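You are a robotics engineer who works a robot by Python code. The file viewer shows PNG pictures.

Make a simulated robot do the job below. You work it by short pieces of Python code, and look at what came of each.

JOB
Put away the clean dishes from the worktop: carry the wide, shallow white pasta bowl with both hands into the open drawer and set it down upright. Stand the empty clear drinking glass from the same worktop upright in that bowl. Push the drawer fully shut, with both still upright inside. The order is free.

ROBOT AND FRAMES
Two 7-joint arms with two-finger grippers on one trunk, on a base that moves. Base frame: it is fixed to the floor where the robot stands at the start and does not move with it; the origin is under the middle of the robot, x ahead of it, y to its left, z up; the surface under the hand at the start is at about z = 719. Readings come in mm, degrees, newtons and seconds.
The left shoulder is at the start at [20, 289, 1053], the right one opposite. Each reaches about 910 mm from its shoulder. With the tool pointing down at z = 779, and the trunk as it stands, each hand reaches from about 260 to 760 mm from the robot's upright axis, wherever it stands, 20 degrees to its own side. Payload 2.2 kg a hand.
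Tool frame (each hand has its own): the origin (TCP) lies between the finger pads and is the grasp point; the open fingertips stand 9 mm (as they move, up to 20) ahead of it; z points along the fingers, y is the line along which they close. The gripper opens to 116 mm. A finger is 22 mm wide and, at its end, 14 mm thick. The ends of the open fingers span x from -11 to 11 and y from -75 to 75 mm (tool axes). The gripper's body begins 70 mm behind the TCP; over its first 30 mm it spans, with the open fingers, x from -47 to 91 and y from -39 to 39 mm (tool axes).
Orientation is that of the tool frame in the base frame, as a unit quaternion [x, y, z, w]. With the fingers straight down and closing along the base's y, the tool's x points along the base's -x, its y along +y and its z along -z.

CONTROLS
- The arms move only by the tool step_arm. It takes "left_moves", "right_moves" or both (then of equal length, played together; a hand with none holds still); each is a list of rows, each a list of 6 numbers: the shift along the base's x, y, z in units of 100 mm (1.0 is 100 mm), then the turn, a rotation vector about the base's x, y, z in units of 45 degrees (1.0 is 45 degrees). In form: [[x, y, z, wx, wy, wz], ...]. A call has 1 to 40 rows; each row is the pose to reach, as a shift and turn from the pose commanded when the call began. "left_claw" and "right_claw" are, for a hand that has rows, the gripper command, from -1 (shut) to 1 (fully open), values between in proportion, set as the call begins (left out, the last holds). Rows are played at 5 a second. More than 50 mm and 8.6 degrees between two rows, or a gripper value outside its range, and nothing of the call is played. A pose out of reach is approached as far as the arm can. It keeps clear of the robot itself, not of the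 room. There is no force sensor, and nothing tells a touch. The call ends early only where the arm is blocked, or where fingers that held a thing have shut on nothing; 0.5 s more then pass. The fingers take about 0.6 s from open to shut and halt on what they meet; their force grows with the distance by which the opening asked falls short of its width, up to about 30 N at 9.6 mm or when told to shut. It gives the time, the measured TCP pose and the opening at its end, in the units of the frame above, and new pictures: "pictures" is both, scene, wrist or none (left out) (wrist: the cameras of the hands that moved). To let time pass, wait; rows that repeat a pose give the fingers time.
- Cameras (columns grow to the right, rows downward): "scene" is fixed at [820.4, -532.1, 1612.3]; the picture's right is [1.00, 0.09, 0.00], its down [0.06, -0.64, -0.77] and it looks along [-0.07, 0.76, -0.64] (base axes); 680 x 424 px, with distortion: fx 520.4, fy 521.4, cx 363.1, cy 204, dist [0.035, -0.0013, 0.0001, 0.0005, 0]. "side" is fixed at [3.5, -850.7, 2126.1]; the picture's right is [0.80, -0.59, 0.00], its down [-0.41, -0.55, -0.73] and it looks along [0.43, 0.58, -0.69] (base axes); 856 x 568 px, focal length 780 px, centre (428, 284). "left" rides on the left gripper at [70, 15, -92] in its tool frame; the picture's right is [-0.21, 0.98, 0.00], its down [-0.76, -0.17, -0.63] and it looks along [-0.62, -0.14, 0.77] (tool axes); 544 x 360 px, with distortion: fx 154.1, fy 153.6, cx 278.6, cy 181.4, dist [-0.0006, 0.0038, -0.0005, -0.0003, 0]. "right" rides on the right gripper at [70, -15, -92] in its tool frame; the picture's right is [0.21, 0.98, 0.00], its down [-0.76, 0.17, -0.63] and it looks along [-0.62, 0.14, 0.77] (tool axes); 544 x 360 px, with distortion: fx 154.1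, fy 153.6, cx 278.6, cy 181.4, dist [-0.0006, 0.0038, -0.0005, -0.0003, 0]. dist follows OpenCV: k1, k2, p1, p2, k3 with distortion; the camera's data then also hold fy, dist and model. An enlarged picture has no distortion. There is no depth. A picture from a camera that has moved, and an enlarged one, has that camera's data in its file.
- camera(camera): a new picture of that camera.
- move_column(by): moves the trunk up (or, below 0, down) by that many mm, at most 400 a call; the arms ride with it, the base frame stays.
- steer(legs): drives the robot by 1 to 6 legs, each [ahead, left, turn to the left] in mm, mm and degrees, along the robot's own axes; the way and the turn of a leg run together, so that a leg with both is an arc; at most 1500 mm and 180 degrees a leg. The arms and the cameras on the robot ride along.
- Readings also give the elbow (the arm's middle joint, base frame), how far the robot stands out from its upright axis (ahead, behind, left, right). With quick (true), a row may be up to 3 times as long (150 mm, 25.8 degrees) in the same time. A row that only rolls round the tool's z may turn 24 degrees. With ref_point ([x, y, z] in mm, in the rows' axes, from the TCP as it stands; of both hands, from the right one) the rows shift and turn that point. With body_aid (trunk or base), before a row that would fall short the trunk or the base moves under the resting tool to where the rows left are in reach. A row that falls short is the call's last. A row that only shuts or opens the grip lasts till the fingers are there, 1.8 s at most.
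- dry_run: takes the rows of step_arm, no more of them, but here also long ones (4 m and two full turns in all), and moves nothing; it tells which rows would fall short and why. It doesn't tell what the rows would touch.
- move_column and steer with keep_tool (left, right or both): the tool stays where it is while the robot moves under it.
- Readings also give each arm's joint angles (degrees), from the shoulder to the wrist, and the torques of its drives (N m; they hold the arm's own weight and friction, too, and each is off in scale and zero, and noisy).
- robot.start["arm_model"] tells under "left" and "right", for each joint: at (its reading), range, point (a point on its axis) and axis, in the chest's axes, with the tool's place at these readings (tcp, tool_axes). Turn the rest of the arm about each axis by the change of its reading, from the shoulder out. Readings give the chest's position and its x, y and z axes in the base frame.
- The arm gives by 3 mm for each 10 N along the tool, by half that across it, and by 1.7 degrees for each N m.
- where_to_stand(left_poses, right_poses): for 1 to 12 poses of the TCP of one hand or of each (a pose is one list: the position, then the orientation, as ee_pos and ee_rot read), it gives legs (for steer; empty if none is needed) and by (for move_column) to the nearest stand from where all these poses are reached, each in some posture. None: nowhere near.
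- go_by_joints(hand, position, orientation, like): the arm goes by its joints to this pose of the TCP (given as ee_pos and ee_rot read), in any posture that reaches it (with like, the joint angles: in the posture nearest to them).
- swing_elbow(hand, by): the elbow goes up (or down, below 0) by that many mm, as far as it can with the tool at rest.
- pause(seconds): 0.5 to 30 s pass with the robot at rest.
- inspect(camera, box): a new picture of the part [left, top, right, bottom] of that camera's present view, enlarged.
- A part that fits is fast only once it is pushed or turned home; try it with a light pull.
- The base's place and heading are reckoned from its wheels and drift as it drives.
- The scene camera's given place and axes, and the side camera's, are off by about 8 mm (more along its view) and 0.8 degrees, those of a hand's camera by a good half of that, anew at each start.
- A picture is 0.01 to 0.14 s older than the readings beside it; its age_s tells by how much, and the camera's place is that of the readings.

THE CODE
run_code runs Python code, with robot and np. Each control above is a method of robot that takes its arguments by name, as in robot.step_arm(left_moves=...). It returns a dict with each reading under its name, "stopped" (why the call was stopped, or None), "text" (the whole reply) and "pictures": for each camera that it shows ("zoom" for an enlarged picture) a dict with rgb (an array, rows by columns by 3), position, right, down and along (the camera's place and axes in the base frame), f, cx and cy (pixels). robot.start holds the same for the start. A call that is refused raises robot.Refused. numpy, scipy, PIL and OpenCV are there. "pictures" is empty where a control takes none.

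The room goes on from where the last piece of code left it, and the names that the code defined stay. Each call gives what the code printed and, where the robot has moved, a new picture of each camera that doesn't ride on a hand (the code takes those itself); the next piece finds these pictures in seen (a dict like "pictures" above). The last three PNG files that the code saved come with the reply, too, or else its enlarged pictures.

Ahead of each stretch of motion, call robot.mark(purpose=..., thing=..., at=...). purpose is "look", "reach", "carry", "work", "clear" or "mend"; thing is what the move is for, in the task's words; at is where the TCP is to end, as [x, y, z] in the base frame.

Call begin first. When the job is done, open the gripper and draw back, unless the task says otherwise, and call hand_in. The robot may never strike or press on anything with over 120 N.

Request:
begin()

```text
The code runs in /workdir/runs/start0.
clock: 0.0
left_ee_pos: [416.4, 296.1, 1194.4]
left_ee_rot: [0.0, 1.0, -0.002, 0.0]
left_gripper_width: 114.4
left_joint angles: [170.0, 25.1, 27.9, 93.0, -26.9, -89.6, 26.4]
left_joint torques: [12.73, -4.81, 4.72, -6.9, 0.05, 0.05, -0.06]
left_elbow: [104.6, 430.5, 1378.9]
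right_ee_pos: [463.0, -98.5, 1182.5]
right_ee_rot: [0.0, 1.0, 0.0, -0.001]
right_gripper_width: 114.6
right_joint angles: [162.7, -4.7, 25.3, 77.2, -3.4, -85.0, 25.8]
right_joint torques: [12.36, 6.66, 1.37, -9.56, -0.03, 0.04, 0.0]
right_elbow: [155.3, -245.4, 1389.0]
trunk travel left (down, up): [-196.0, 294.0]
robot x, y, heading: [2.0, -5.2, -0.1]
stands out: [515.0, 296.0, 512.0, 349.0]
chest position: [3.4, 1.5, 1051.8]
chest axes: [[1.0, 0.0, -0.0031], [0.0, 1.0, -0.0015], [0.0031, 0.0015, 1.0]]
at 0 s; pictures: scene, side
```

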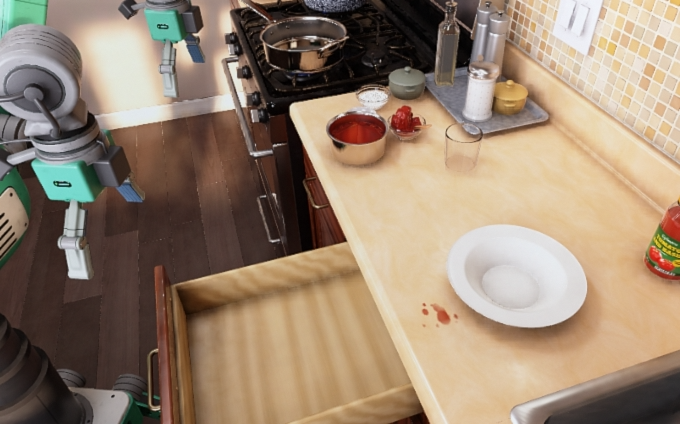

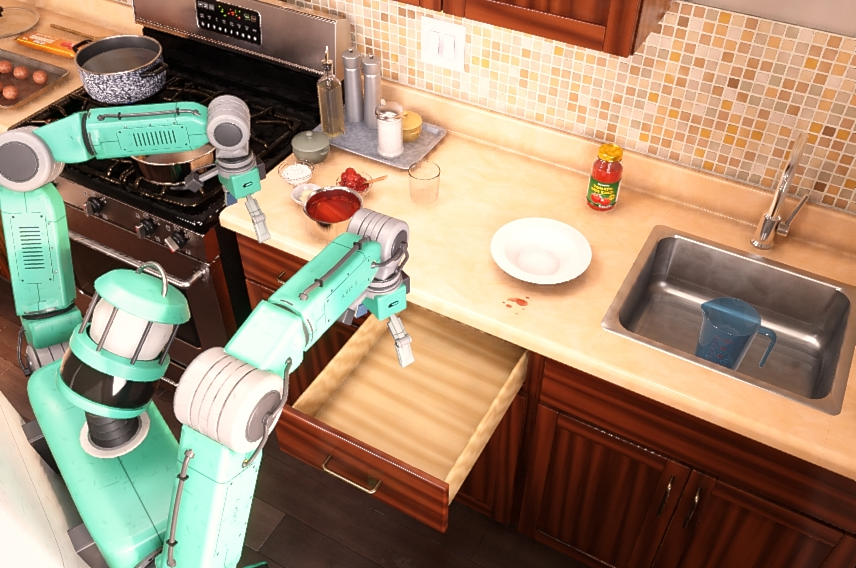

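```python
import json
s=robot.start
print(s.keys())
print(s['arm_model'])
for k,v in s['pictures'].items():
    print(k,{a:b for a,b in v.items() if a!='rgb'})
from PIL import Image
def sv(p,name,scale=1):
    im=Image.fromarray(np.asarray(p['rgb']).astype(np.uint8))
    if scale!=1: im=im.resize((int(im.width*scale),int(im.height*scale)),Image.LANCZOS)
    im.save(name)
pl=robot.camera(camera='left')['pictures']['left']
pr=robot.camera(camera='right')['pictures']['right']
print({a:b for a,b in pl.items() if a!='rgb'})
sv(pl,'l.png',2);sv(pr,'r.png',2); sv(s['pictures']['scene'],'scene.png',2)
```

```text
dict_keys(['stopped', 'text', 'clock', 'left_ee_pos', 'left_ee_rot', 'left_gripper_width', 'left_joint angles', 'left_joint torques', 'left_elbow', 'right_ee_pos', 'right_ee_rot', 'right_gripper_width', 'right_joint angles', 'right_joint torques', 'right_elbow', 'trunk travel left (down, up)', 'robot x, y, heading', 'stands out', 'chest position', 'chest axes', 'pictures', 'arm_model'])
{'left': {'at': [170.01, 25.1, 27.86, 93.04, -26.86, -89.59, 26.43], 'range': [[-66.0, 170.0], [-23.0, 147.0], [-147.0, 147.0], [2.0, 144.0], [-164.0, 164.0], [-115.0, 115.0], [-172.0, 172.0]], 'point': [[16.7, 214.0, 1.4], [16.7, 287.0, 1.5], [33.6, 333.1, 99.0], [101.2, 427.6, 327.9], [203.8, 392.3, 355.5], [408.4, 290.6, 354.7], [408.7, 290.7, 299.7]], 'axis': [[0.0, -1.0, -0.0015], [-0.9854, -0.0003, 0.1705], [-0.1544, -0.4228, -0.893], [0.3965, 0.8013, -0.448], [-0.8955, 0.4451, 0.0035], [-0.4451, -0.8955, -0.0043], [-0.0052, -0.0022, 1.0]], 'slides': [False, False, False, False, False, False, False], 'tcp': [409.5, 291.0, 147.1], 'tool_axes': [[-1.0, 0.0, -0.0052], [0.0, 1.0, 0.0022], [0.0052, 0.0022, -1.0]]}, 'right': {'at': [162.68, -4.66, 25.33, 77.25, -3.35, -85.0, 25.83], 'range':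 [[-66.0, 170.0], [-23.0, 147.0], [-147.0, 147.0], [2.0, 144.0], [-164.0, 164.0], [-115.0, 115.0], [-172.0, 172.0]], 'point': [[16.7, -217.3, 0.8], [16.7, -290.2, 0.6], [48.8, -281.5, 104.7], [150.4, -247.8, 338.0], [249.9, -201.7, 360.4], [454.9, -102.5, 341.8], [455.2, -102.4, 286.8]], 'axis': [[0.0, -1.0, -0.0015], [0.9556, 0.0005, -0.2948], [0.2938, 0.0798, 0.9525], [-0.4304, 0.9008, 0.0573], [0.8973, 0.4339, -0.0813], [0.4354, -0.9002, 0.001], [0.0058, 0.0017, -1.0]], 'slides': [False, False, False, False, False, False, False], 'tcp': [456.1, -102.2, 134.2], 'tool_axes': [[-1.0, 0.0003, -0.0058], [0.0003, 1.0, 0.0017], [0.0058, 0.0017, -1.0]]}}
scene {'position': array([ 820.4, -532.1, 1612.3]), 'right': array([0.9959, 0.0903, 0.    ]), 'down': array([ 0.0581, -0.641 , -0.7653]), 'along': array([-0.0691,  0.7622, -0.6437]), 'f': 520.4, 'cx': 363.1, 'cy': 204.0, 'fy': 521.4, 'dist': array([ 0.035 , -0.0013,  0.0001,  0.0005,  0.    ]), 'model': 'radial', 'age_s': 0.053}
right {'position': array([ 394.2, -113.8, 1274.5]), 'right': array([-2.140e-01,  9.769e-01, -6.000e-04]), 'down': array([0.7569, 0.1662, 0.6321]), 'along': array([ 0.6175,  0.1349, -0.7749]), 'f': 154.1, 'cx': 278.6, 'cy': 181.4, 'fy': 153.6, 'dist': array([-0.0006,  0.0038, -0.0005, -0.0003,  0.    ]), 'model': 'radial', 'age_s': 0.025}
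left {'position': array([ 346.3,  311.6, 1286. ]), 'right': array([ 0.2133,  0.977 , -0.0013]), 'down': array([ 0.7582, -0.1647,  0.6308]), 'along': array([ 0.6161, -0.1356, -0.7759]), 'f': 154.1, 'cx': 278.6, 'cy': 181.4, 'fy': 153.6, 'dist': array([-0.0006,  0.0038, -0.0005, -0.0003,  0.    ]), 'model': 'radial', 'age_s': 0.032}
side {'position': array([   3.5, -850.7, 2126.1]), 'right': array([ 0.8039, -0.5948,  0.    ]), 'down': array([-0.4079, -0.5513, -0.7278]), 'along': array([ 0.4329,  0.585 , -0.6858]), 'f': 780.3, 'cx': 428.0, 'cy': 284.0, 'age_s': 0.084}
{'position': array([ 346.3,  311.6, 1286. ]), 'right': array([ 0.2133,  0.977 , -0.0013]), 'down': array([ 0.7582, -0.1647,  0.6308]), 'along': array([ 0.6161, -0.1356, -0.7759]), 'f': 154.1, 'cx': 278.6, 'cy': 181.4, 'fy': 153.6, 'dist': array([-0.0006,  0.0038, -0.0005, -0.0003,  0.    ]), 'model': 'radial', 'age_s': 0.032}
at 0 s; pictures: l.png, r.png, scene.png
```

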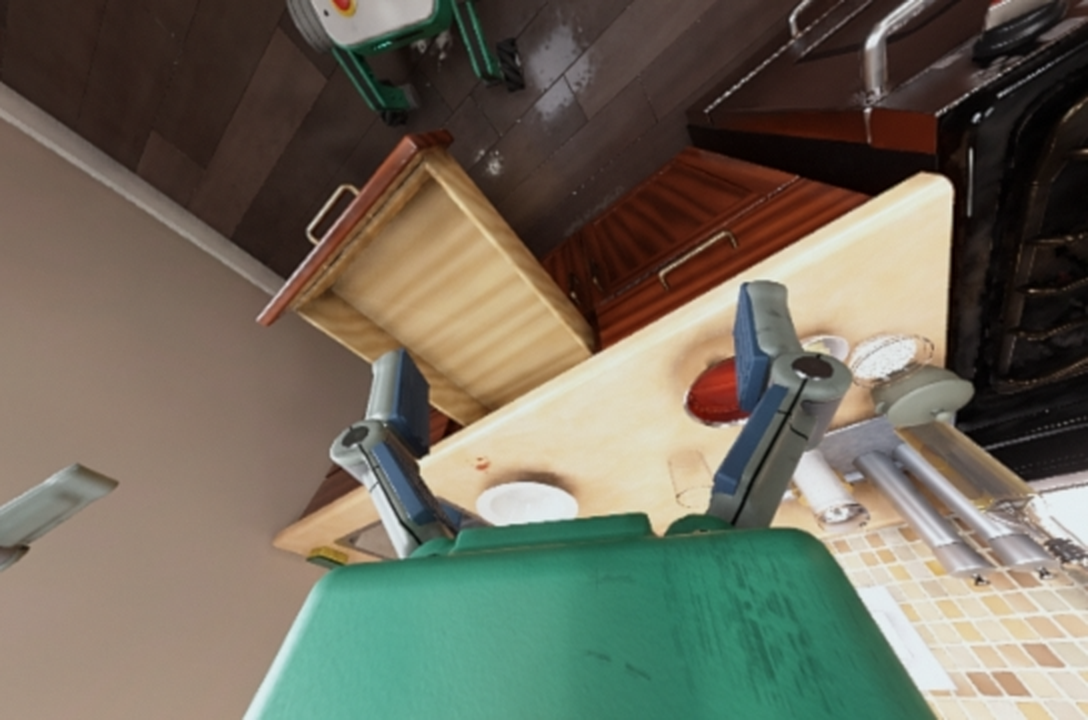

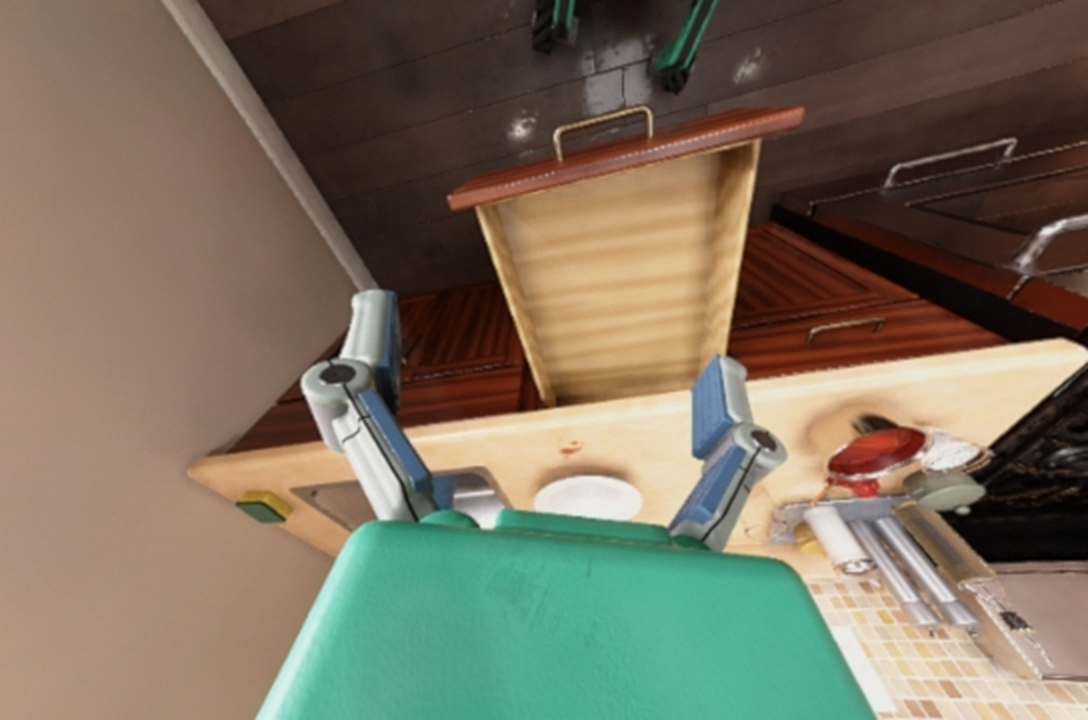

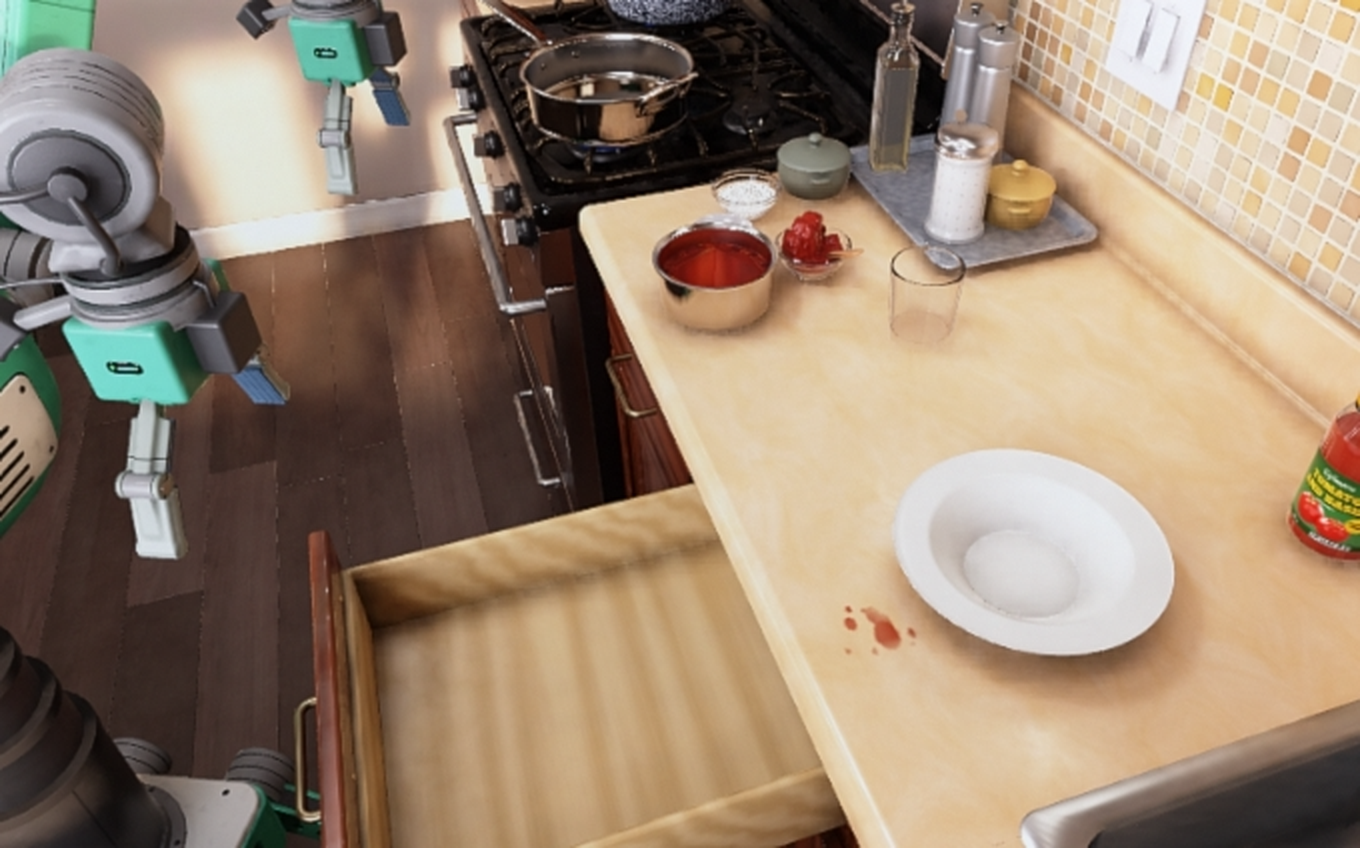

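```python
import cv2
from scipy.spatial.transform import Rotation as R
from scipy.optimize import least_squares
def Kd(p):
    K=np.array([[p['f'],0,p['cx']],[0,p.get('fy',p['f']),p['cy']],[0,0,1.]])
    d=np.array(p.get('dist',np.zeros(5)),float) if p.get('dist',None) is not None else np.zeros(5)
    return K,d
def Rc(p): return np.array([p['right'],p['down'],p['along']],float)
def ray(p,uv):
    K,d=Kd(p)
    n=cv2.undistortPoints(np.array(uv,float).reshape(-1,1,2),K,d).reshape(-1,2)[0]
    v=Rc(p).T@np.array([n[0],n[1],1.]); return np.array(p['position'],float),v/np.linalg.norm(v)
def proj(p,X):
    X=np.array(X,float).reshape(-1,3)
    K,d=Kd(p); c=(X-np.array(p['position']))@Rc(p).T
    return cv2.projectPoints(c,np.zeros(3),np.zeros(3),K,d)[0].reshape(-1,2)
def onz(p,uv,z):
    o,v=ray(p,uv); return o+v*(z-o[2])/v[2]
def tri(*obs):
    A=np.zeros((3,3));b=np.zeros(3);rs=[]
    for p,uv in obs:
        o,v=ray(p,uv);M=np.eye(3)-np.outer(v,v);A+=M;b+=M@o;rs.append((o,M))
    X=np.linalg.solve(A,b)
    return X.round(1),[round(float(np.linalg.norm(M@(X-o))),1) for o,M in rs]
S=s['pictures']['scene'];D=s['pictures']['side']
Z={}
def zoom(name,cam,box):
    z=robot.inspect(camera=cam,box=box)['pictures']['zoom'];Z[name]=z;sv(z,name+'.png')
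    print(name,z['rgb'].shape,{a:b for a,b in z.items() if a!='rgb'});return z
zoom('bs','scene',[430,205,610,345]);zoom('bd','side',[475,195,610,300]);zoom('gs','scene',[420,110,510,180]);
```

```text
bs (423, 680, 3) {'position': array([ 820.4, -532.1, 1612.3]), 'right': array([0.9959, 0.0903, 0.    ]), 'down': array([ 0.0581, -0.641 , -0.7653]), 'along': array([-0.0691,  0.7622, -0.6437]), 'f': 1582.0, 'cx': -133.7, 'cy': -3.1, 'age_s': 0.053}
bd (568, 856, 3) {'position': array([   3.5, -850.7, 2126.1]), 'right': array([ 0.8039, -0.5948,  0.    ]), 'down': array([-0.4079, -0.5513, -0.7278]), 'along': array([ 0.4329,  0.585 , -0.6858]), 'f': 4221.0, 'cx': -191.4, 'cy': 481.4, 'age_s': 0.084}
gs (423, 680, 3) {'position': array([ 820.4, -532.1, 1612.3]), 'right': array([0.9959, 0.0903, 0.    ]), 'down': array([ 0.0581, -0.641 , -0.7653]), 'along': array([-0.0691,  0.7622, -0.6437]), 'f': 3156.2, 'cx': -276.5, 'cy': 568.2, 'age_s': 0.053}
at 0 s; pictures: bs.png, bd.png, gs.png
```

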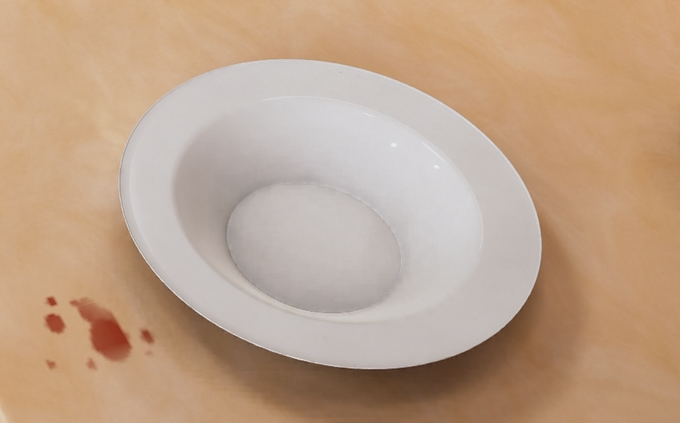

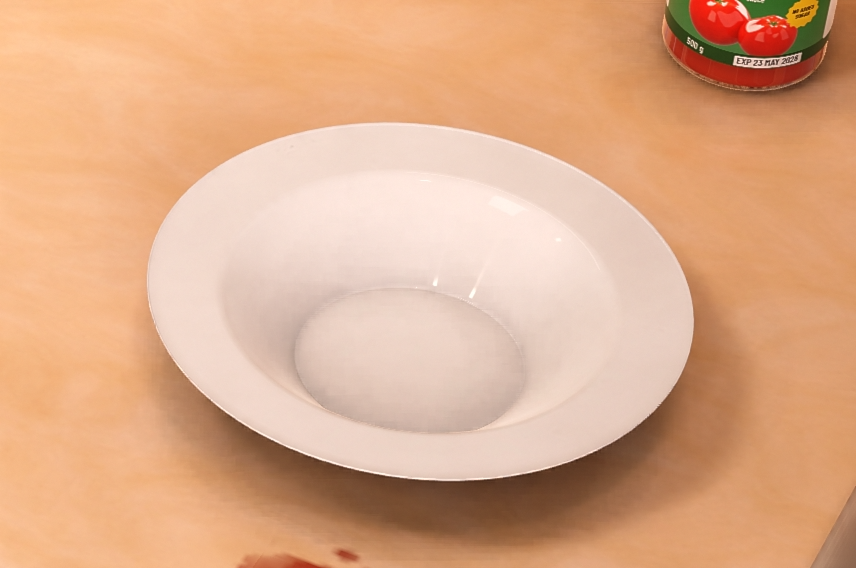

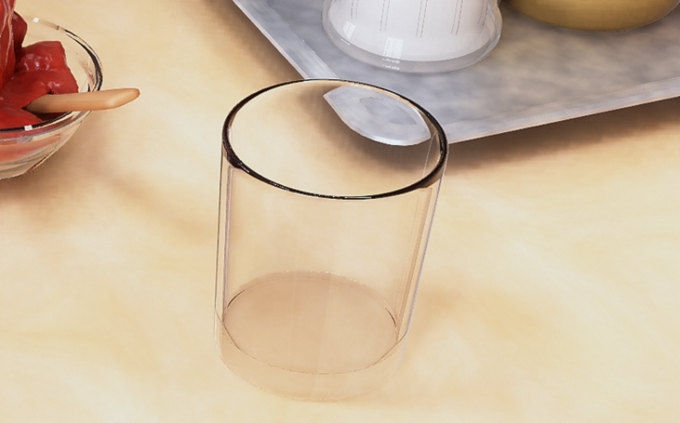

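```python
zoom('gd','side',[360,140,490,225]);zoom('dd','side',[265,300,550,545]);zoom('ds','scene',[130,230,440,424]);
```

```text
gd (568, 856, 3) {'position': array([   3.5, -850.7, 2126.1]), 'right': array([ 0.8039, -0.5948,  0.    ]), 'down': array([-0.4079, -0.5513, -0.7278]), 'along': array([ 0.4329,  0.585 , -0.6858]), 'f': 5137.9, 'cx': 447.8, 'cy': 952.3, 'age_s': 0.084}
dd (568, 856, 3) {'position': array([   3.5, -850.7, 2126.1]), 'right': array([ 0.8039, -0.5948,  0.    ]), 'down': array([-0.4079, -0.5513, -0.7278]), 'along': array([ 0.4329,  0.585 , -0.6858]), 'f': 1809.0, 'cx': 475.5, 'cy': -37.1, 'age_s': 0.084}
ds (423, 680, 3) {'position': array([ 820.4, -532.1, 1612.3]), 'right': array([0.9959, 0.0903, 0.    ]), 'down': array([ 0.0581, -0.641 , -0.7653]), 'along': array([-0.0691,  0.7622, -0.6437]), 'f': 1145.3, 'cx': 510.3, 'cy': -56.8, 'age_s': 0.053}
at 0 s; pictures: gd.png, dd.png, ds.png
```

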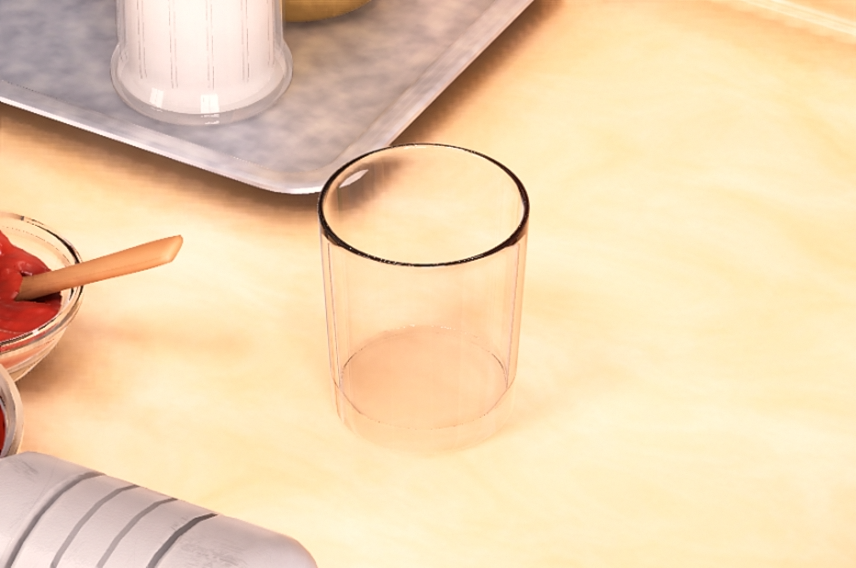

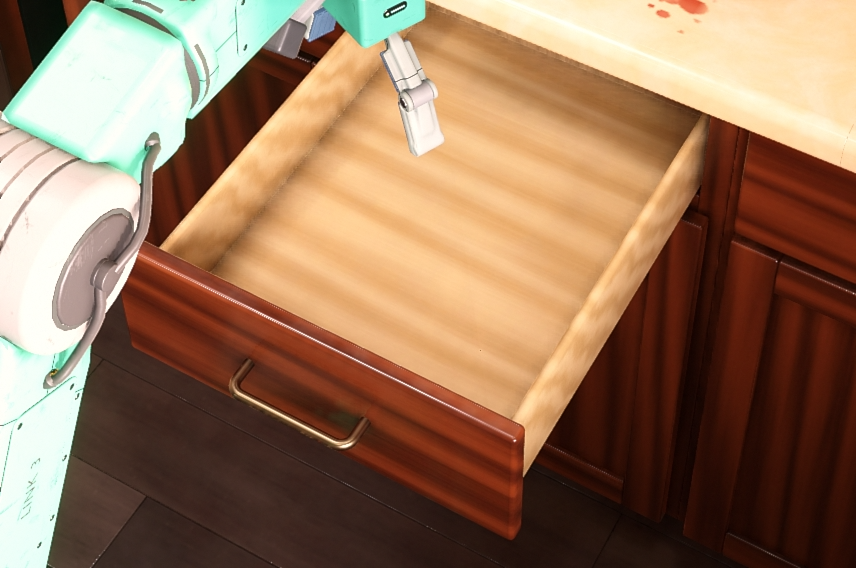

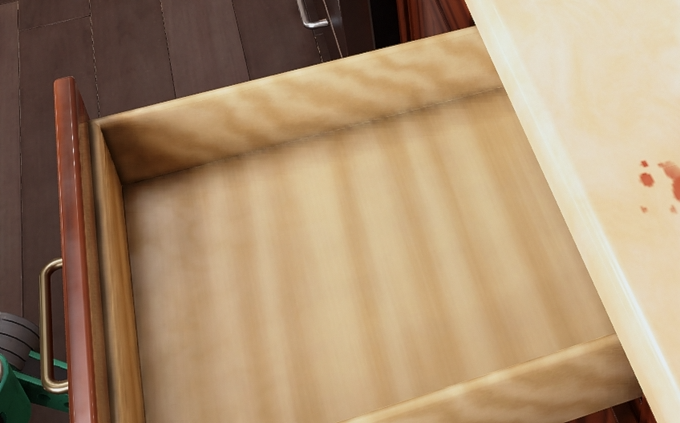

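```python
zoom('hd','side',[330,260,480,380]);zoom('hs','scene',[0,130,240,290]);zoom('hld','side',[180,140,330,260]);
```

```text
hd (568, 856, 3) {'position': array([   3.5, -850.7, 2126.1]), 'right': array([ 0.8039, -0.5948,  0.    ]), 'down': array([-0.4079, -0.5513, -0.7278]), 'along': array([ 0.4329,  0.585 , -0.6858]), 'f': 3693.3, 'cx': 536.9, 'cy': 113.6, 'age_s': 0.084}
hs (423, 680, 3) {'position': array([ 820.4, -532.1, 1612.3]), 'right': array([0.9959, 0.0903, 0.    ]), 'down': array([ 0.0581, -0.641 , -0.7653]), 'along': array([-0.0691,  0.7622, -0.6437]), 'f': 1383.3, 'cx': 951.3, 'cy': 195.8, 'age_s': 0.053}
hld (568, 856, 3) {'position': array([   3.5, -850.7, 2126.1]), 'right': array([ 0.8039, -0.5948,  0.    ]), 'down': array([-0.4079, -0.5513, -0.7278]), 'along': array([ 0.4329,  0.585 , -0.6858]), 'f': 3693.3, 'cx': 1246.9, 'cy': 681.6, 'age_s': 0.084}
at 0 s; pictures: hd.png, hs.png, hld.png
```

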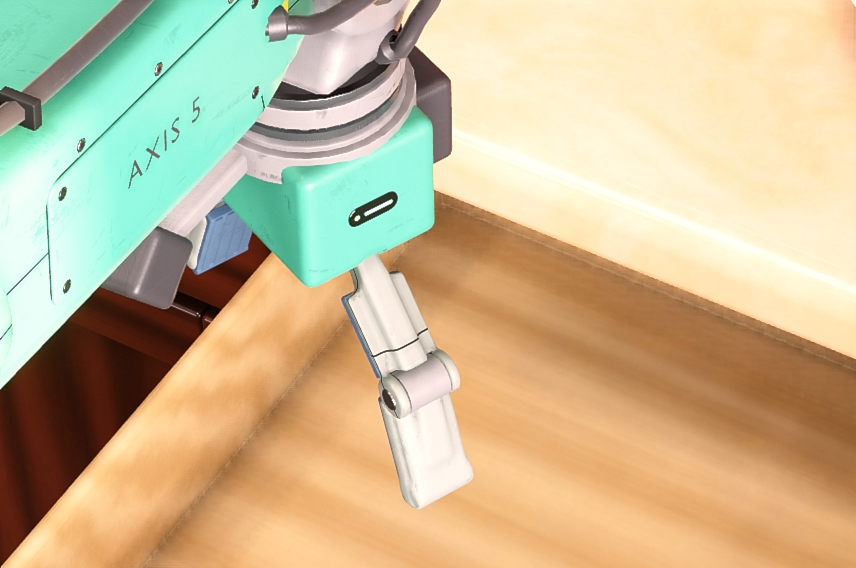

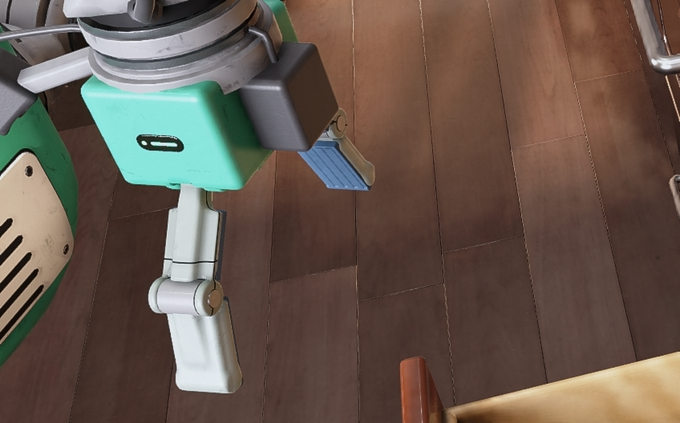

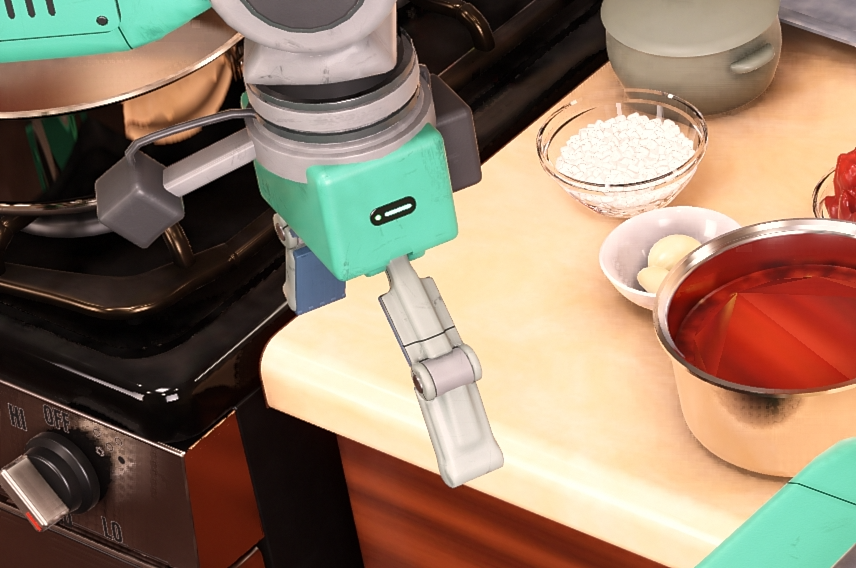

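```python
zoom('rd','right',[210,35,420,215]);zoom('ld','left',[115,50,310,240]);zoom('hls','scene',[105,0,230,110]);
for n in ['rd','ld']: sv(Z[n],n+'.png',2)
```

```text
rd (358, 544, 3) {'position': array([ 394.2, -113.8, 1274.5]), 'right': array([-2.140e-01,  9.769e-01, -6.000e-04]), 'down': array([0.7569, 0.1662, 0.6321]), 'along': array([ 0.6175,  0.1349, -0.7749]), 'f': 306.9, 'cx': 199.6, 'cy': 291.1, 'age_s': 0.025}
ld (358, 544, 3) {'position': array([ 346.3,  311.6, 1286. ]), 'right': array([ 0.2133,  0.977 , -0.0013]), 'down': array([ 0.7582, -0.1647,  0.6308]), 'along': array([ 0.6161, -0.1356, -0.7759]), 'f': 290.3, 'cx': 395.5, 'cy': 247.5, 'age_s': 0.032}
hls (423, 680, 3) {'position': array([ 820.4, -532.1, 1612.3]), 'right': array([0.9959, 0.0903, 0.    ]), 'down': array([ 0.0581, -0.641 , -0.7653]), 'along': array([-0.0691,  0.7622, -0.6437]), 'f': 2018.7, 'cx': 1092.6, 'cy': 784.1, 'age_s': 0.053}
at 0 s; pictures: hls.png, rd.png, ld.png
```

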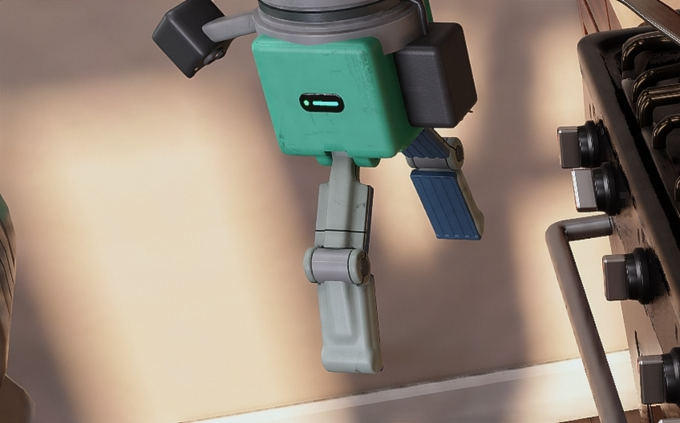

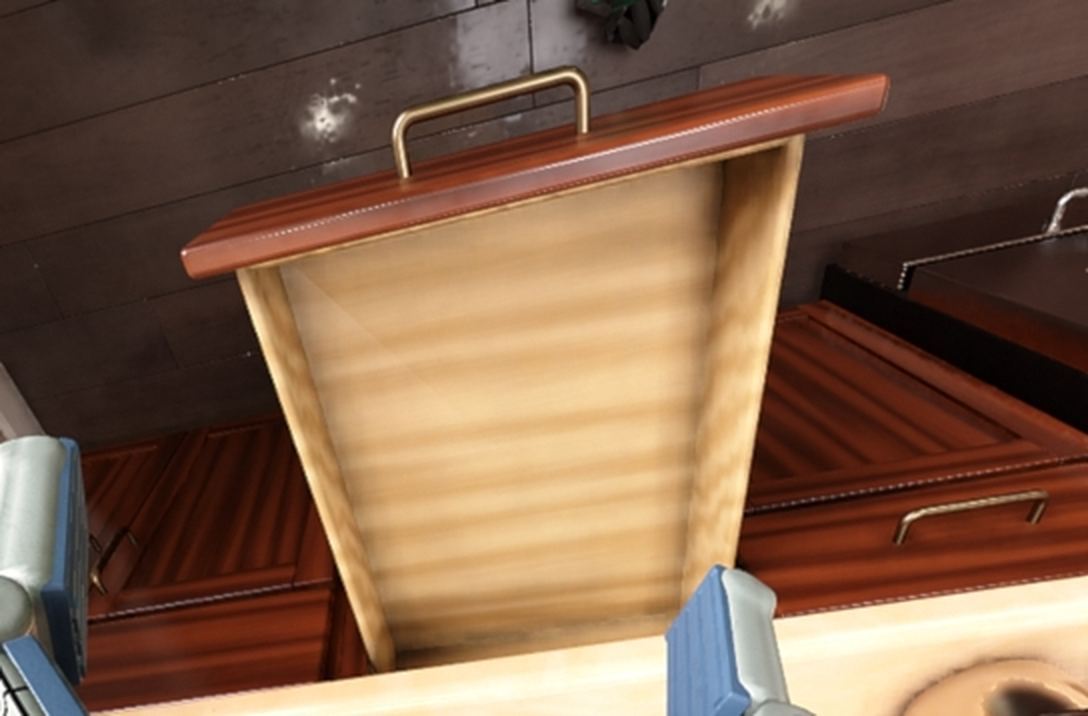

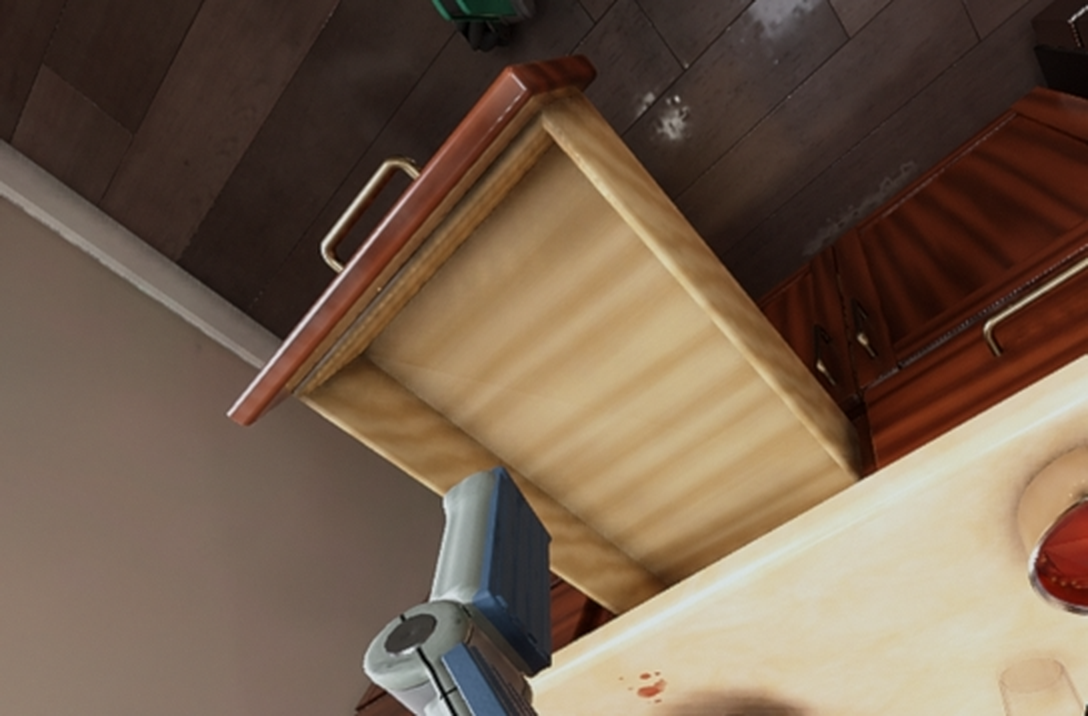

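```python
zoom('rb','right',[245,205,345,270]);zoom('lb','left',[215,210,305,270]);zoom('lg','left',[300,205,400,270]);
for n in ['rb','lb','lg']: sv(Z[n],n+'.png',2)
```

```text
rb (358, 544, 3) {'position': array([ 394.2, -113.8, 1274.5]), 'right': array([-2.140e-01,  9.769e-01, -6.000e-04]), 'down': array([0.7569, 0.1662, 0.6321]), 'along': array([ 0.6175,  0.1349, -0.7749]), 'f': 838.2, 'cx': 182.5, 'cy': -127.2, 'age_s': 0.025}
lb (358, 544, 3) {'position': array([ 346.3,  311.6, 1286. ]), 'right': array([ 0.2133,  0.977 , -0.0013]), 'down': array([ 0.7582, -0.1647,  0.6308]), 'along': array([ 0.6161, -0.1356, -0.7759]), 'f': 917.4, 'cx': 382.5, 'cy': -171.1, 'age_s': 0.032}
lg (358, 544, 3) {'position': array([ 346.3,  311.6, 1286. ]), 'right': array([ 0.2133,  0.977 , -0.0013]), 'down': array([ 0.7582, -0.1647,  0.6308]), 'along': array([ 0.6161, -0.1356, -0.7759]), 'f': 839.6, 'cx': -116.9, 'cy': -127.7, 'age_s': 0.032}
at 0 s; pictures: rb.png, lb.png, lg.png
```

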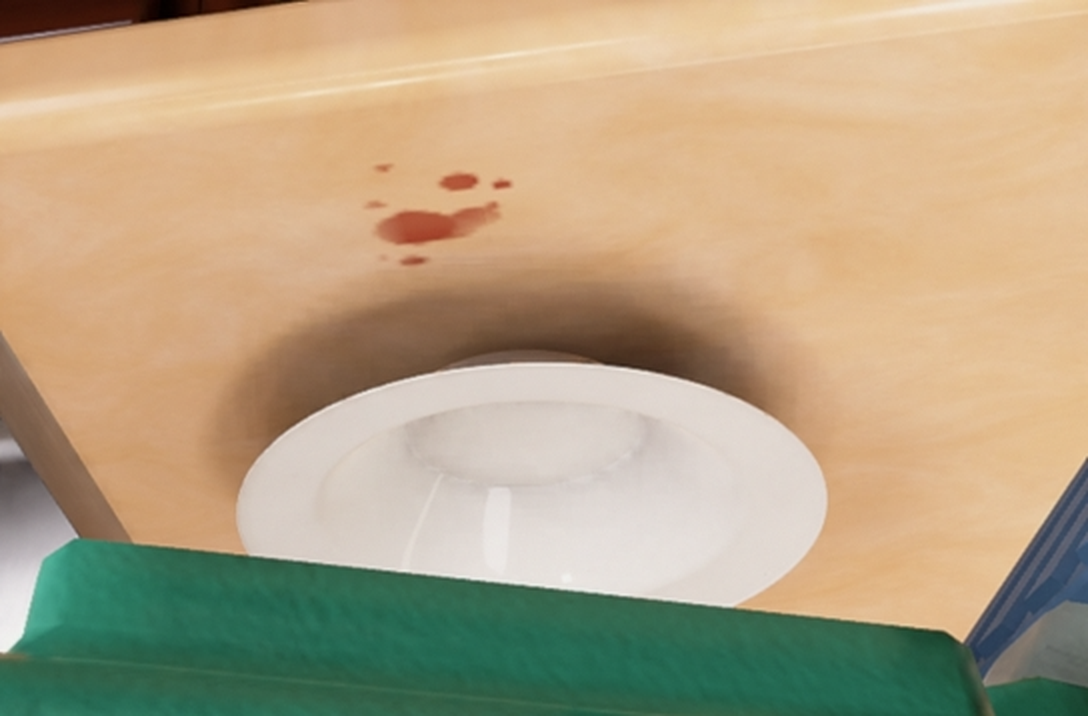

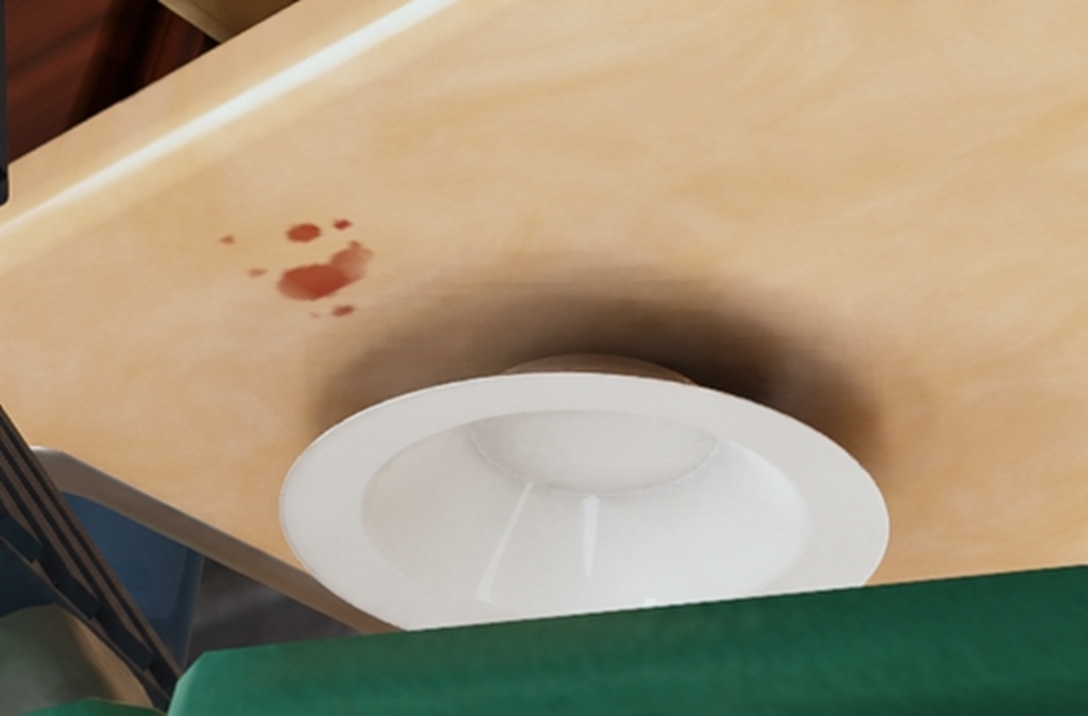

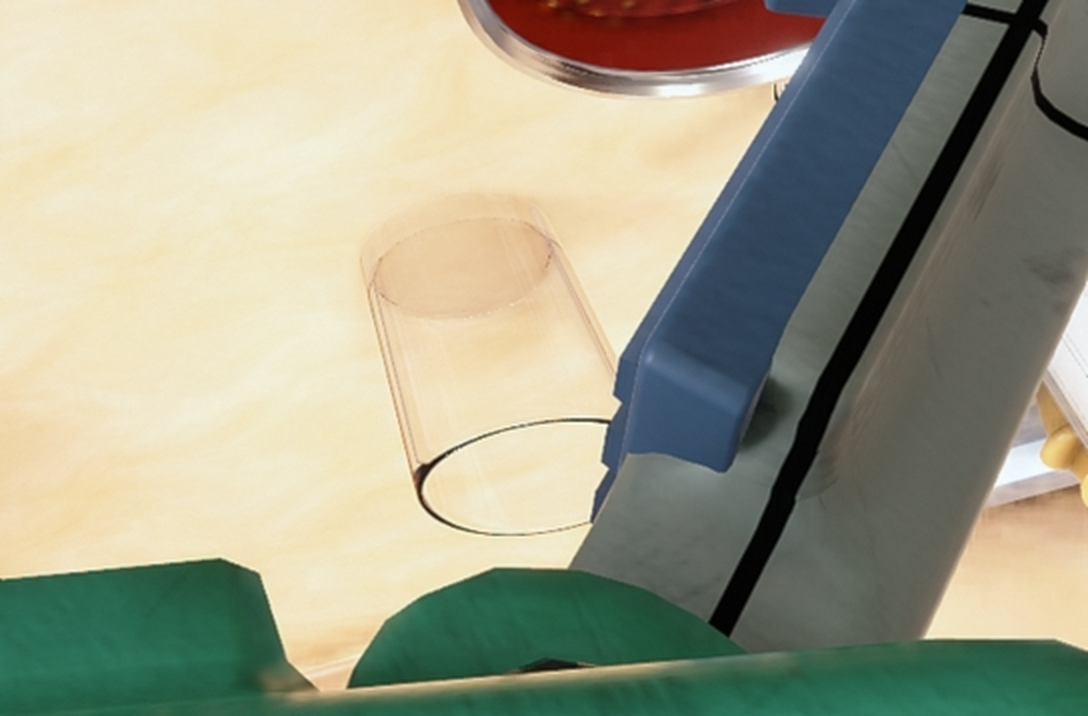

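```python
cam_of={'bs':'scene','gs':'scene','ds':'scene','hs':'scene','hls':'scene','bd':'side','gd':'side','dd':'side','hd':'side','hld':'side','rd':'right','rb':'right','ld':'left','lb':'left','lg':'left'}
half={'rd','ld','rb','lb','lg'}
def px(n,uv):
    uv=np.array(uv,float); return (uv+0.5)/2-0.5 if n in half else uv
pts={
'stA':{'bs':(54.5,323.5),'rb':(459,181.5),'lb':(303,232.5),'dd':(663,14)},
'stB':{'bs':(147,336),'rb':(413,261),'lb':(343,311),'bd':(346,555)},
'stC':{'bs':(51,364),'rb':(384,168),'lb':(227,239.5),'dd':(681,31)},
'hL':{'rd':(584,133),'dd':(251,362)},
'hR':{'rd':(405,176),'dd':(365,421)},
'hLb':{'rd':(577,75),'dd':(234,388),'ds':(46,270),'ld':(391,163)},
'hRb':{'rd':(401,120),'dd':(343,445),'ds':(49,385),'ld':(326,249)},
'fR':{'rd':(183,252),'dd':(517,435),'ld':(228,413)},
'fL':{'rd':(887,77),'ld':(508,68),'ds':(55,81)},
'boxL':{'rd':(802,136),'ds':(94,121),'dd':(160,246)},
'spoon':{'gs':(139,92),'gd':(181,238)},
}
circ={
'rim':{'bs':[(119,190),(280,59),(542,245),(385,369),(200,76),(145,116),(450,109),(515,169),(515,319),(460,355),(280,353),(200,314),(140,252)],
       'bd':[(147,285),(390,122),(694,320),(450,481),(250,150),(180,201),(550,154),(650,223),(650,414),(560,464),(300,451),(200,391)],
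       'rb':[(236,515),(530,362),(828,500),(300,424),(400,381),(700,386),(780,428),(790,572)],
       'lb':[(279,510),(570,372),(889,530),(350,417),(450,383),(700,386),(820,438),(340,595)]},
'inner':{'bs':[(173,190),(295,96),(483,235),(355,322),(400,123),(215,120)],
       'bd':[(221,283),(398,170),(620,315),(440,435),(520,198),(300,186)],
       'rb':[(319,500),(530,401),(742,495)],
       'lb':[(361,510),(575,410),(809,525)]},
'floor':{'bs':[(227,232),(295,182),(402,260),(330,313),(370,206),(255,286)],
       'bd':[(294,355),(395,287),(526,368),(480,305),(330,301),(330,410),(495,420)],
       'rb':[(406,432),(525,487),(645,428)],
       'lb':[(471,432),(595,495),(717,445)]},
'grim':{'gs':[(222,135),(325,79),(448,148),(345,199),(270,184),(410,97)],
       'gd':[(318,205),(420,143),(530,205),(425,267),(350,250),(490,155)],
       'lg':[(415,485),(580,418),(510,536),(480,434)]},
'gfloor':{'gs':[(222,318),(305,271),(398,328),(320,374)],
       'gd':[(341,378),(425,326),(509,378),(425,428)],
       'lg':[(372,280),(480,218),(553,252),(450,317)]},
}
cams=['scene','side','left','right']
corr={c:np.zeros(6) for c in cams}
def fix(p,c,cv=None):
    cv=corr[c] if cv is None else cv
    M=Rc(p); q=dict(p)
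    q['position']=np.array(p['position'])+M.T@cv[:3]
    M2=R.from_rotvec(np.radians(cv[3:])).as_matrix().T@M
    q['right'],q['down'],q['along']=M2
    return q
def T(st,h):
    return np.array(st[h+'_ee_pos']),R.from_quat(st[h+'_ee_rot'])
toolpts={'led':{'hs':('right',(146,143)),'hd':('right',(357,217)),'hls':('left',(306,102)),'hld':('left',(377,217))},
 'near':{'hs':('right',(205,391)),'hd':('right',(446,495)),'hls':('left',(349,372)),'hld':('left',(476,474))},
 'far':{'hs':('right',(349,189)),'hd':('right',(222,262)),'hls':('left',(458,238)),'hld':('left',(321,305))}}
tp0={'led':([8,-38,-85],[20,20,20]),'near':([0,-71,9],[1,3,2]),'far':([0,57.2,9],[1,1.5,2])}
P0={k:tri(*[(Z[n],px(n,uv)) for n,uv in o.items()])[0] for k,o in pts.items()}
for k,o in pts.items(): print(k,tri(*[(Z[n],px(n,uv)) for n,uv in o.items()]))
C0={'rim':[1030,30,950,110],'inner':[1030,30,945,80],'floor':[1030,30,910,50],'grim':[960,400,1000,37],'gfloor':[960,400,920,30]}
def unpack(x):
    i=0;cv={}
    for c in cams: cv[c]=x[i:i+6];i+=6
    P={}
    for k in pts: P[k]=x[i:i+3];i+=3
    C={}
    for k in circ: C[k]=x[i:i+4];i+=4
    TP={}
    for k in toolpts: TP[k]=x[i:i+3];i+=3
    return cv,P,C,TP
def circ_res(p,c,uvs):
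    th=np.linspace(0,2*np.pi,181)
    X=np.c_[c[0]+c[3]*np.cos(th),c[1]+c[3]*np.sin(th),np.full_like(th,c[2])]
    U=proj(p,X);out=[]
    for uv in uvs:
        i=np.argmin(((U[:-1]+U[1:])/2-uv).__pow__(2).sum(1));t=U[i+1]-U[i];t/=np.linalg.norm(t)
        d=uv-U[i];out.append(d[0]*t[1]-d[1]*t[0])
    return np.array(out)
def res(x):
    cv,P,C,TP=unpack(x);r=[]
    F={n:fix(Z[n],cam_of[n],cv[cam_of[n]]) for n in cam_of}
    for c in cams:
        sg=np.array([5,5,8,.5,.5,.5])*(1 if c in('scene','side') else .55); r+=list(cv[c]/sg)
    for k,o in pts.items():
        for n,uv in o.items(): r+=list((proj(F[n],P[k])[0]-px(n,uv))/((1 if k.startswith('st') else 2.5)*(0.6 if n in half else 1)))
    for k,o in circ.items():
        for n,uvs in o.items(): r+=list(circ_res(F[n],C[k],px(n,uvs))/(1.5 if 'rim' in k else 3))
    for k,o in toolpts.items():
        r+=list((TP[k]-tp0[k][0])/tp0[k][1])
        for n,(h,uv) in o.items():
            t,Rr=T(s,h); r+=list((proj(F[n],t+Rr.apply(TP[k]))[0]-uv)/3)
    return np.array(r)
x0=np.concatenate([np.zeros(24)]+[P0[k] for k in pts]+[C0[k] for k in circ]+[tp0[k][0] for k in toolpts]).astype(float)
sol=least_squares(res,x0,loss='soft_l1',x_scale='jac')
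cv,P,C,TP=unpack(sol.x)
np.set_printoptions(precision=2,suppress=True,linewidth=150)
print(np.sqrt(np.mean(sol.fun**2)),np.abs(sol.fun).max())
sd=np.sqrt(np.diag(np.linalg.inv(sol.jac.T@sol.jac)));sds=unpack(sd)
for d,e in zip((cv,P,C,TP),sds):
    for k,v in d.items(): print(k,v,e[k])
corr=cv
```

```text
stA (array([873.9,  26.7, 907.9]), [3.2, 1.6, 2.7, 1.4])
stB (array([924.7,  22.3, 908.1]), [3.4, 2.0, 2.6, 1.4])
stC (array([871.9,  -1.3, 908.3]), [3.3, 1.5, 2.9, 1.4])
hL (array([393.7,  11.6, 767.5]), [0.1, 0.1])
hR (array([441.9, -99.4, 768.6]), [0.8, 0.8])
hLb (array([367.6,  -6.1, 773.3]), [0.7, 1.4, 8.6, 7.1])
hRb (array([ 412.8, -106.9,  769.3]), [2.2, 0.9, 7.1, 5.8])
fR (array([ 503. , -227.8,  848.2]), [0.6, 3.5, 3.8])
fL (array([336.4, 141.3, 847.1]), [0.3, 7.3, 7.5])
boxL (array([373.9, 131.4, 814.5]), [7.2, 4.9, 6.3])
spoon (array([883.8, 510.4, 978.6]), [1.2, 1.2])
0.5876486539325813 4.02979316536297
scene [ 3.49 -0.55 -7.07 -0.2  -0.76  0.22] [2.77 2.48 3.07 0.12 0.16 0.14]
side [-1.9   0.17  1.79 -0.13 -0.06 -0.34] [3.45 3.19 3.88 0.12 0.13 0.12]
left [-3.46  1.16  2.34 -0.14 -0.26  0.25] [3.54 2.19 1.84 0.19 0.25 0.16]
right [-0.41 -1.83 -1.91  0.18 -0.11 -0.3 ] [2.31 2.29 1.91 0.21 0.22 0.19]
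stA [866.19  22.47 910.92] [1.9  2.62 2.35]
stB [916.7   18.09 911.03] [2.02 2.68 2.41]
stC [864.33  -5.27 911.16] [1.9  2.62 2.34]
hL [389.81   7.87 767.4 ] [2.07 4.12 7.33]
hR [ 438.36 -102.93  769.37] [2.36 3.41 6.29]
hLb [362.88 -11.7  775.92] [1.76 2.95 3.53]
hRb [ 408.32 -112.38  772.58] [1.81 2.81 3.23]
fR [ 500.24 -230.54  850.87] [2.14 3.06 3.63]
fL [332.12 134.89 850.45] [1.76 2.96 3.49]
boxL [365.57 121.23 823.82] [2.98 4.88 9.12]
spoon [872.91 504.25 978.89] [2.1  4.02 3.02]
rim [1013.83   87.3   955.35  115.03] [2.27 2.8  2.43 0.4 ]
inner [1014.07   87.53  952.73   84.48] [2.46 2.97 2.72 0.6 ]
floor [1014.02   87.83  916.49   49.31] [2.5  3.   2.88 0.5 ]
grim [ 940.52  439.99 1003.11   40.02] [2.01 3.18 2.45 0.26]
gfloor [940.6  439.86 922.35  32.56] [2.23 3.45 2.85 0.48]
led [  6.21 -36.69 -96.94] [1.07 2.6  1.78]
near [  0.07 -74.47   8.21] [0.81 2.52 1.6 ]
far [-0.08 63.24  9.89] [0.82 2.79 1.67]
at 0 s; pictures: none, as the robot has not moved
```

```python
F={n:fix(Z[n],cam_of[n]) for n in cam_of}
FS=fix(S,'scene');FD=fix(D,'side');FL=fix(pl,'left');FR=fix(pr,'right')
def line3(obs):
    # obs: list of (pic,[uv,uv]) -> intersection of planes
    N=[];d=[]
    for p,(a,b) in obs:
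        o,v1=ray(p,a);_,v2=ray(p,b);n=np.cross(v1,v2);n/=np.linalg.norm(n);N.append(n);d.append(n@o)
    N=np.array(N);d=np.array(d);dr=np.linalg.svd(N)[2][-1]
    X=np.linalg.lstsq(np.r_[N,[dr]],np.r_[d,dr@np.array([600,0,800])],rcond=None)[0]
    return X,dr*np.sign(dr[np.argmax(abs(dr))]),N@X-d
TH=np.radians(24.7)
def K(X,TH=None):
    TH=globals()['TH'] if TH is None else TH
    return R.from_rotvec([0,0,-TH]).apply(np.array(X,float))
def B(X): return R.from_rotvec([0,0,TH]).apply(np.array(X,float))
def L(name,obs):
    X,dr,e=line3([(F[n],px(n,uv)) for n,uv in obs.items()]);print(name,K(X),K(dr).round(3),e)
L('left wall top outer',{'ds':[(95,120),(475,26)],'rd':[(804,136),(737,565)],'dd':[(160,246),(345,33)]})
L('right wall top outer',{'rd':[(236,270),(376,668)],'ld':[(298,397),(618,615)]})
L('right wall top inner',{'ds':[(345,423),(616,334)],'rd':[(245,270),(383,668)],'dd':[(513,419),(702,114)]})
L('left floor',{'ds':[(124,185),(503,88)],'rd':[(723,163),(683,595)],'dd':[(213,268),(383,66)]})
L('right floor',{'ld':[(366,353),(667,584)],'rd':[(279,267),(396,655)]})
for k in P: print(k,K(P[k]))
for k in C: print(k,K(C[k][:3]))
print('front floor',K(onz(F['ds'],(124,185),719)),K(onz(F['ds'],(146,420),719)),K(onz(F['ld'],px('ld',(366,353)),719)))
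print('worktop edge (scene silhouette)',[K(onz(FS,uv,903)) for uv in [(291,113),(347,243),(433,422)]])
print('worktop lower edge',[K(onz(F['dd'],uv,873)) for uv in [(430,2),(850,172)]],[K(onz(F['rd'],px('rd',uv),873)) for uv in [(92,713),(1087,575)]],[K(onz(F['ld'],px('ld',uv),873)) for uv in [(555,655),(1087,356)]])
zoom('col','scene',[0,280,200,424]);zoom('chest','side',[0,240,330,568]);zoom('base','left',[120,0,290,80])
```

```text
left wall top outer [544.76 -29.03 801.3 ] [ 1.    0.   -0.01] [ 0.07  0.37 -0.44]
right wall top outer [ 545.8  -403.28  803.47] [1.   0.01 0.01] [0. 0.]
right wall top inner [ 545.73 -396.27  803.83] [ 1.    0.   -0.01] [-0.41 -0.17  0.54]
left floor [541.78 -41.85 715.61] [ 1.    0.01 -0.02] [-0.09 -0.21  0.29]
right floor [ 544.44 -395.6   709.85] [ 1.   -0.01  0.  ] [-0. -0.]
stA [ 796.33 -341.54  910.92]
stB [ 840.38 -366.62  911.03]
stC [ 783.05 -365.97  911.16]
hL [ 357.43 -155.74  767.4 ]
hR [ 355.24 -276.69  769.37]
hLb [ 324.79 -162.27  775.92]
hRb [ 324.   -272.72  772.58]
fR [ 358.13 -418.48  850.87]
fL [358.1  -16.23 850.45]
boxL [382.78 -42.62 823.82]
spoon [1003.76   93.36  978.89]
rim [ 957.55 -344.33  955.35]
inner [ 957.86 -344.23  952.73]
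floor [ 957.95 -343.93  916.49]
grim [1038.33    6.72 1003.11]
gfloor [1038.35    6.57  922.35]
front floor [387.39 -43.38 719.  ] [ 384.63 -294.72  719.  ] [ 387.2  -385.75  719.  ]
worktop edge (scene silhouette) [array([733.82, 388.95, 903.  ]), array([ 724.48, -132.8 ,  903.  ]), array([ 729.83, -515.51,  903.  ])]
worktop lower edge [array([ 734.99, -121.48,  873.  ]), array([ 731.64, -559.35,  873.  ])] [array([ 728.34, -682.61,  873.  ]), array([735.34, 219.67, 873.  ])] [array([ 735.8 , -441.39,  873.  ]), array([739.  , 192.72, 873.  ])]
col (423, 680, 3) {'position': array([ 820.4, -532.1, 1612.3]), 'right': array([1.  , 0.09, 0.  ]), 'down': array([ 0.06, -0.64, -0.77]), 'along': array([-0.07,  0.76, -0.64]), 'f': 1541.7, 'cx': 1060.2, 'cy': -221.2, 'age_s': 0.053}
chest (568, 856, 3) {'position': array([   3.5, -850.7, 2126.1]), 'right': array([ 0.8 , -0.59,  0.  ]), 'down': array([-0.41, -0.55, -0.73]), 'along': array([ 0.43,  0.58, -0.69]), 'f': 1351.2, 'cx': 741.2, 'cy': 76.2, 'age_s': 0.084}
base (358, 544, 3) {'position': array([ 346.3,  311.6, 1286. ]), 'right': array([ 0.21,  0.98, -0.  ]), 'down': array([ 0.76, -0.16,  0.63]), 'along': array([ 0.62, -0.14, -0.78]), 'f': 497.4, 'cx': 507.1, 'cy': 584.9, 'age_s': 0.032}
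at 0 s; pictures: col.png, chest.png, base.png
```

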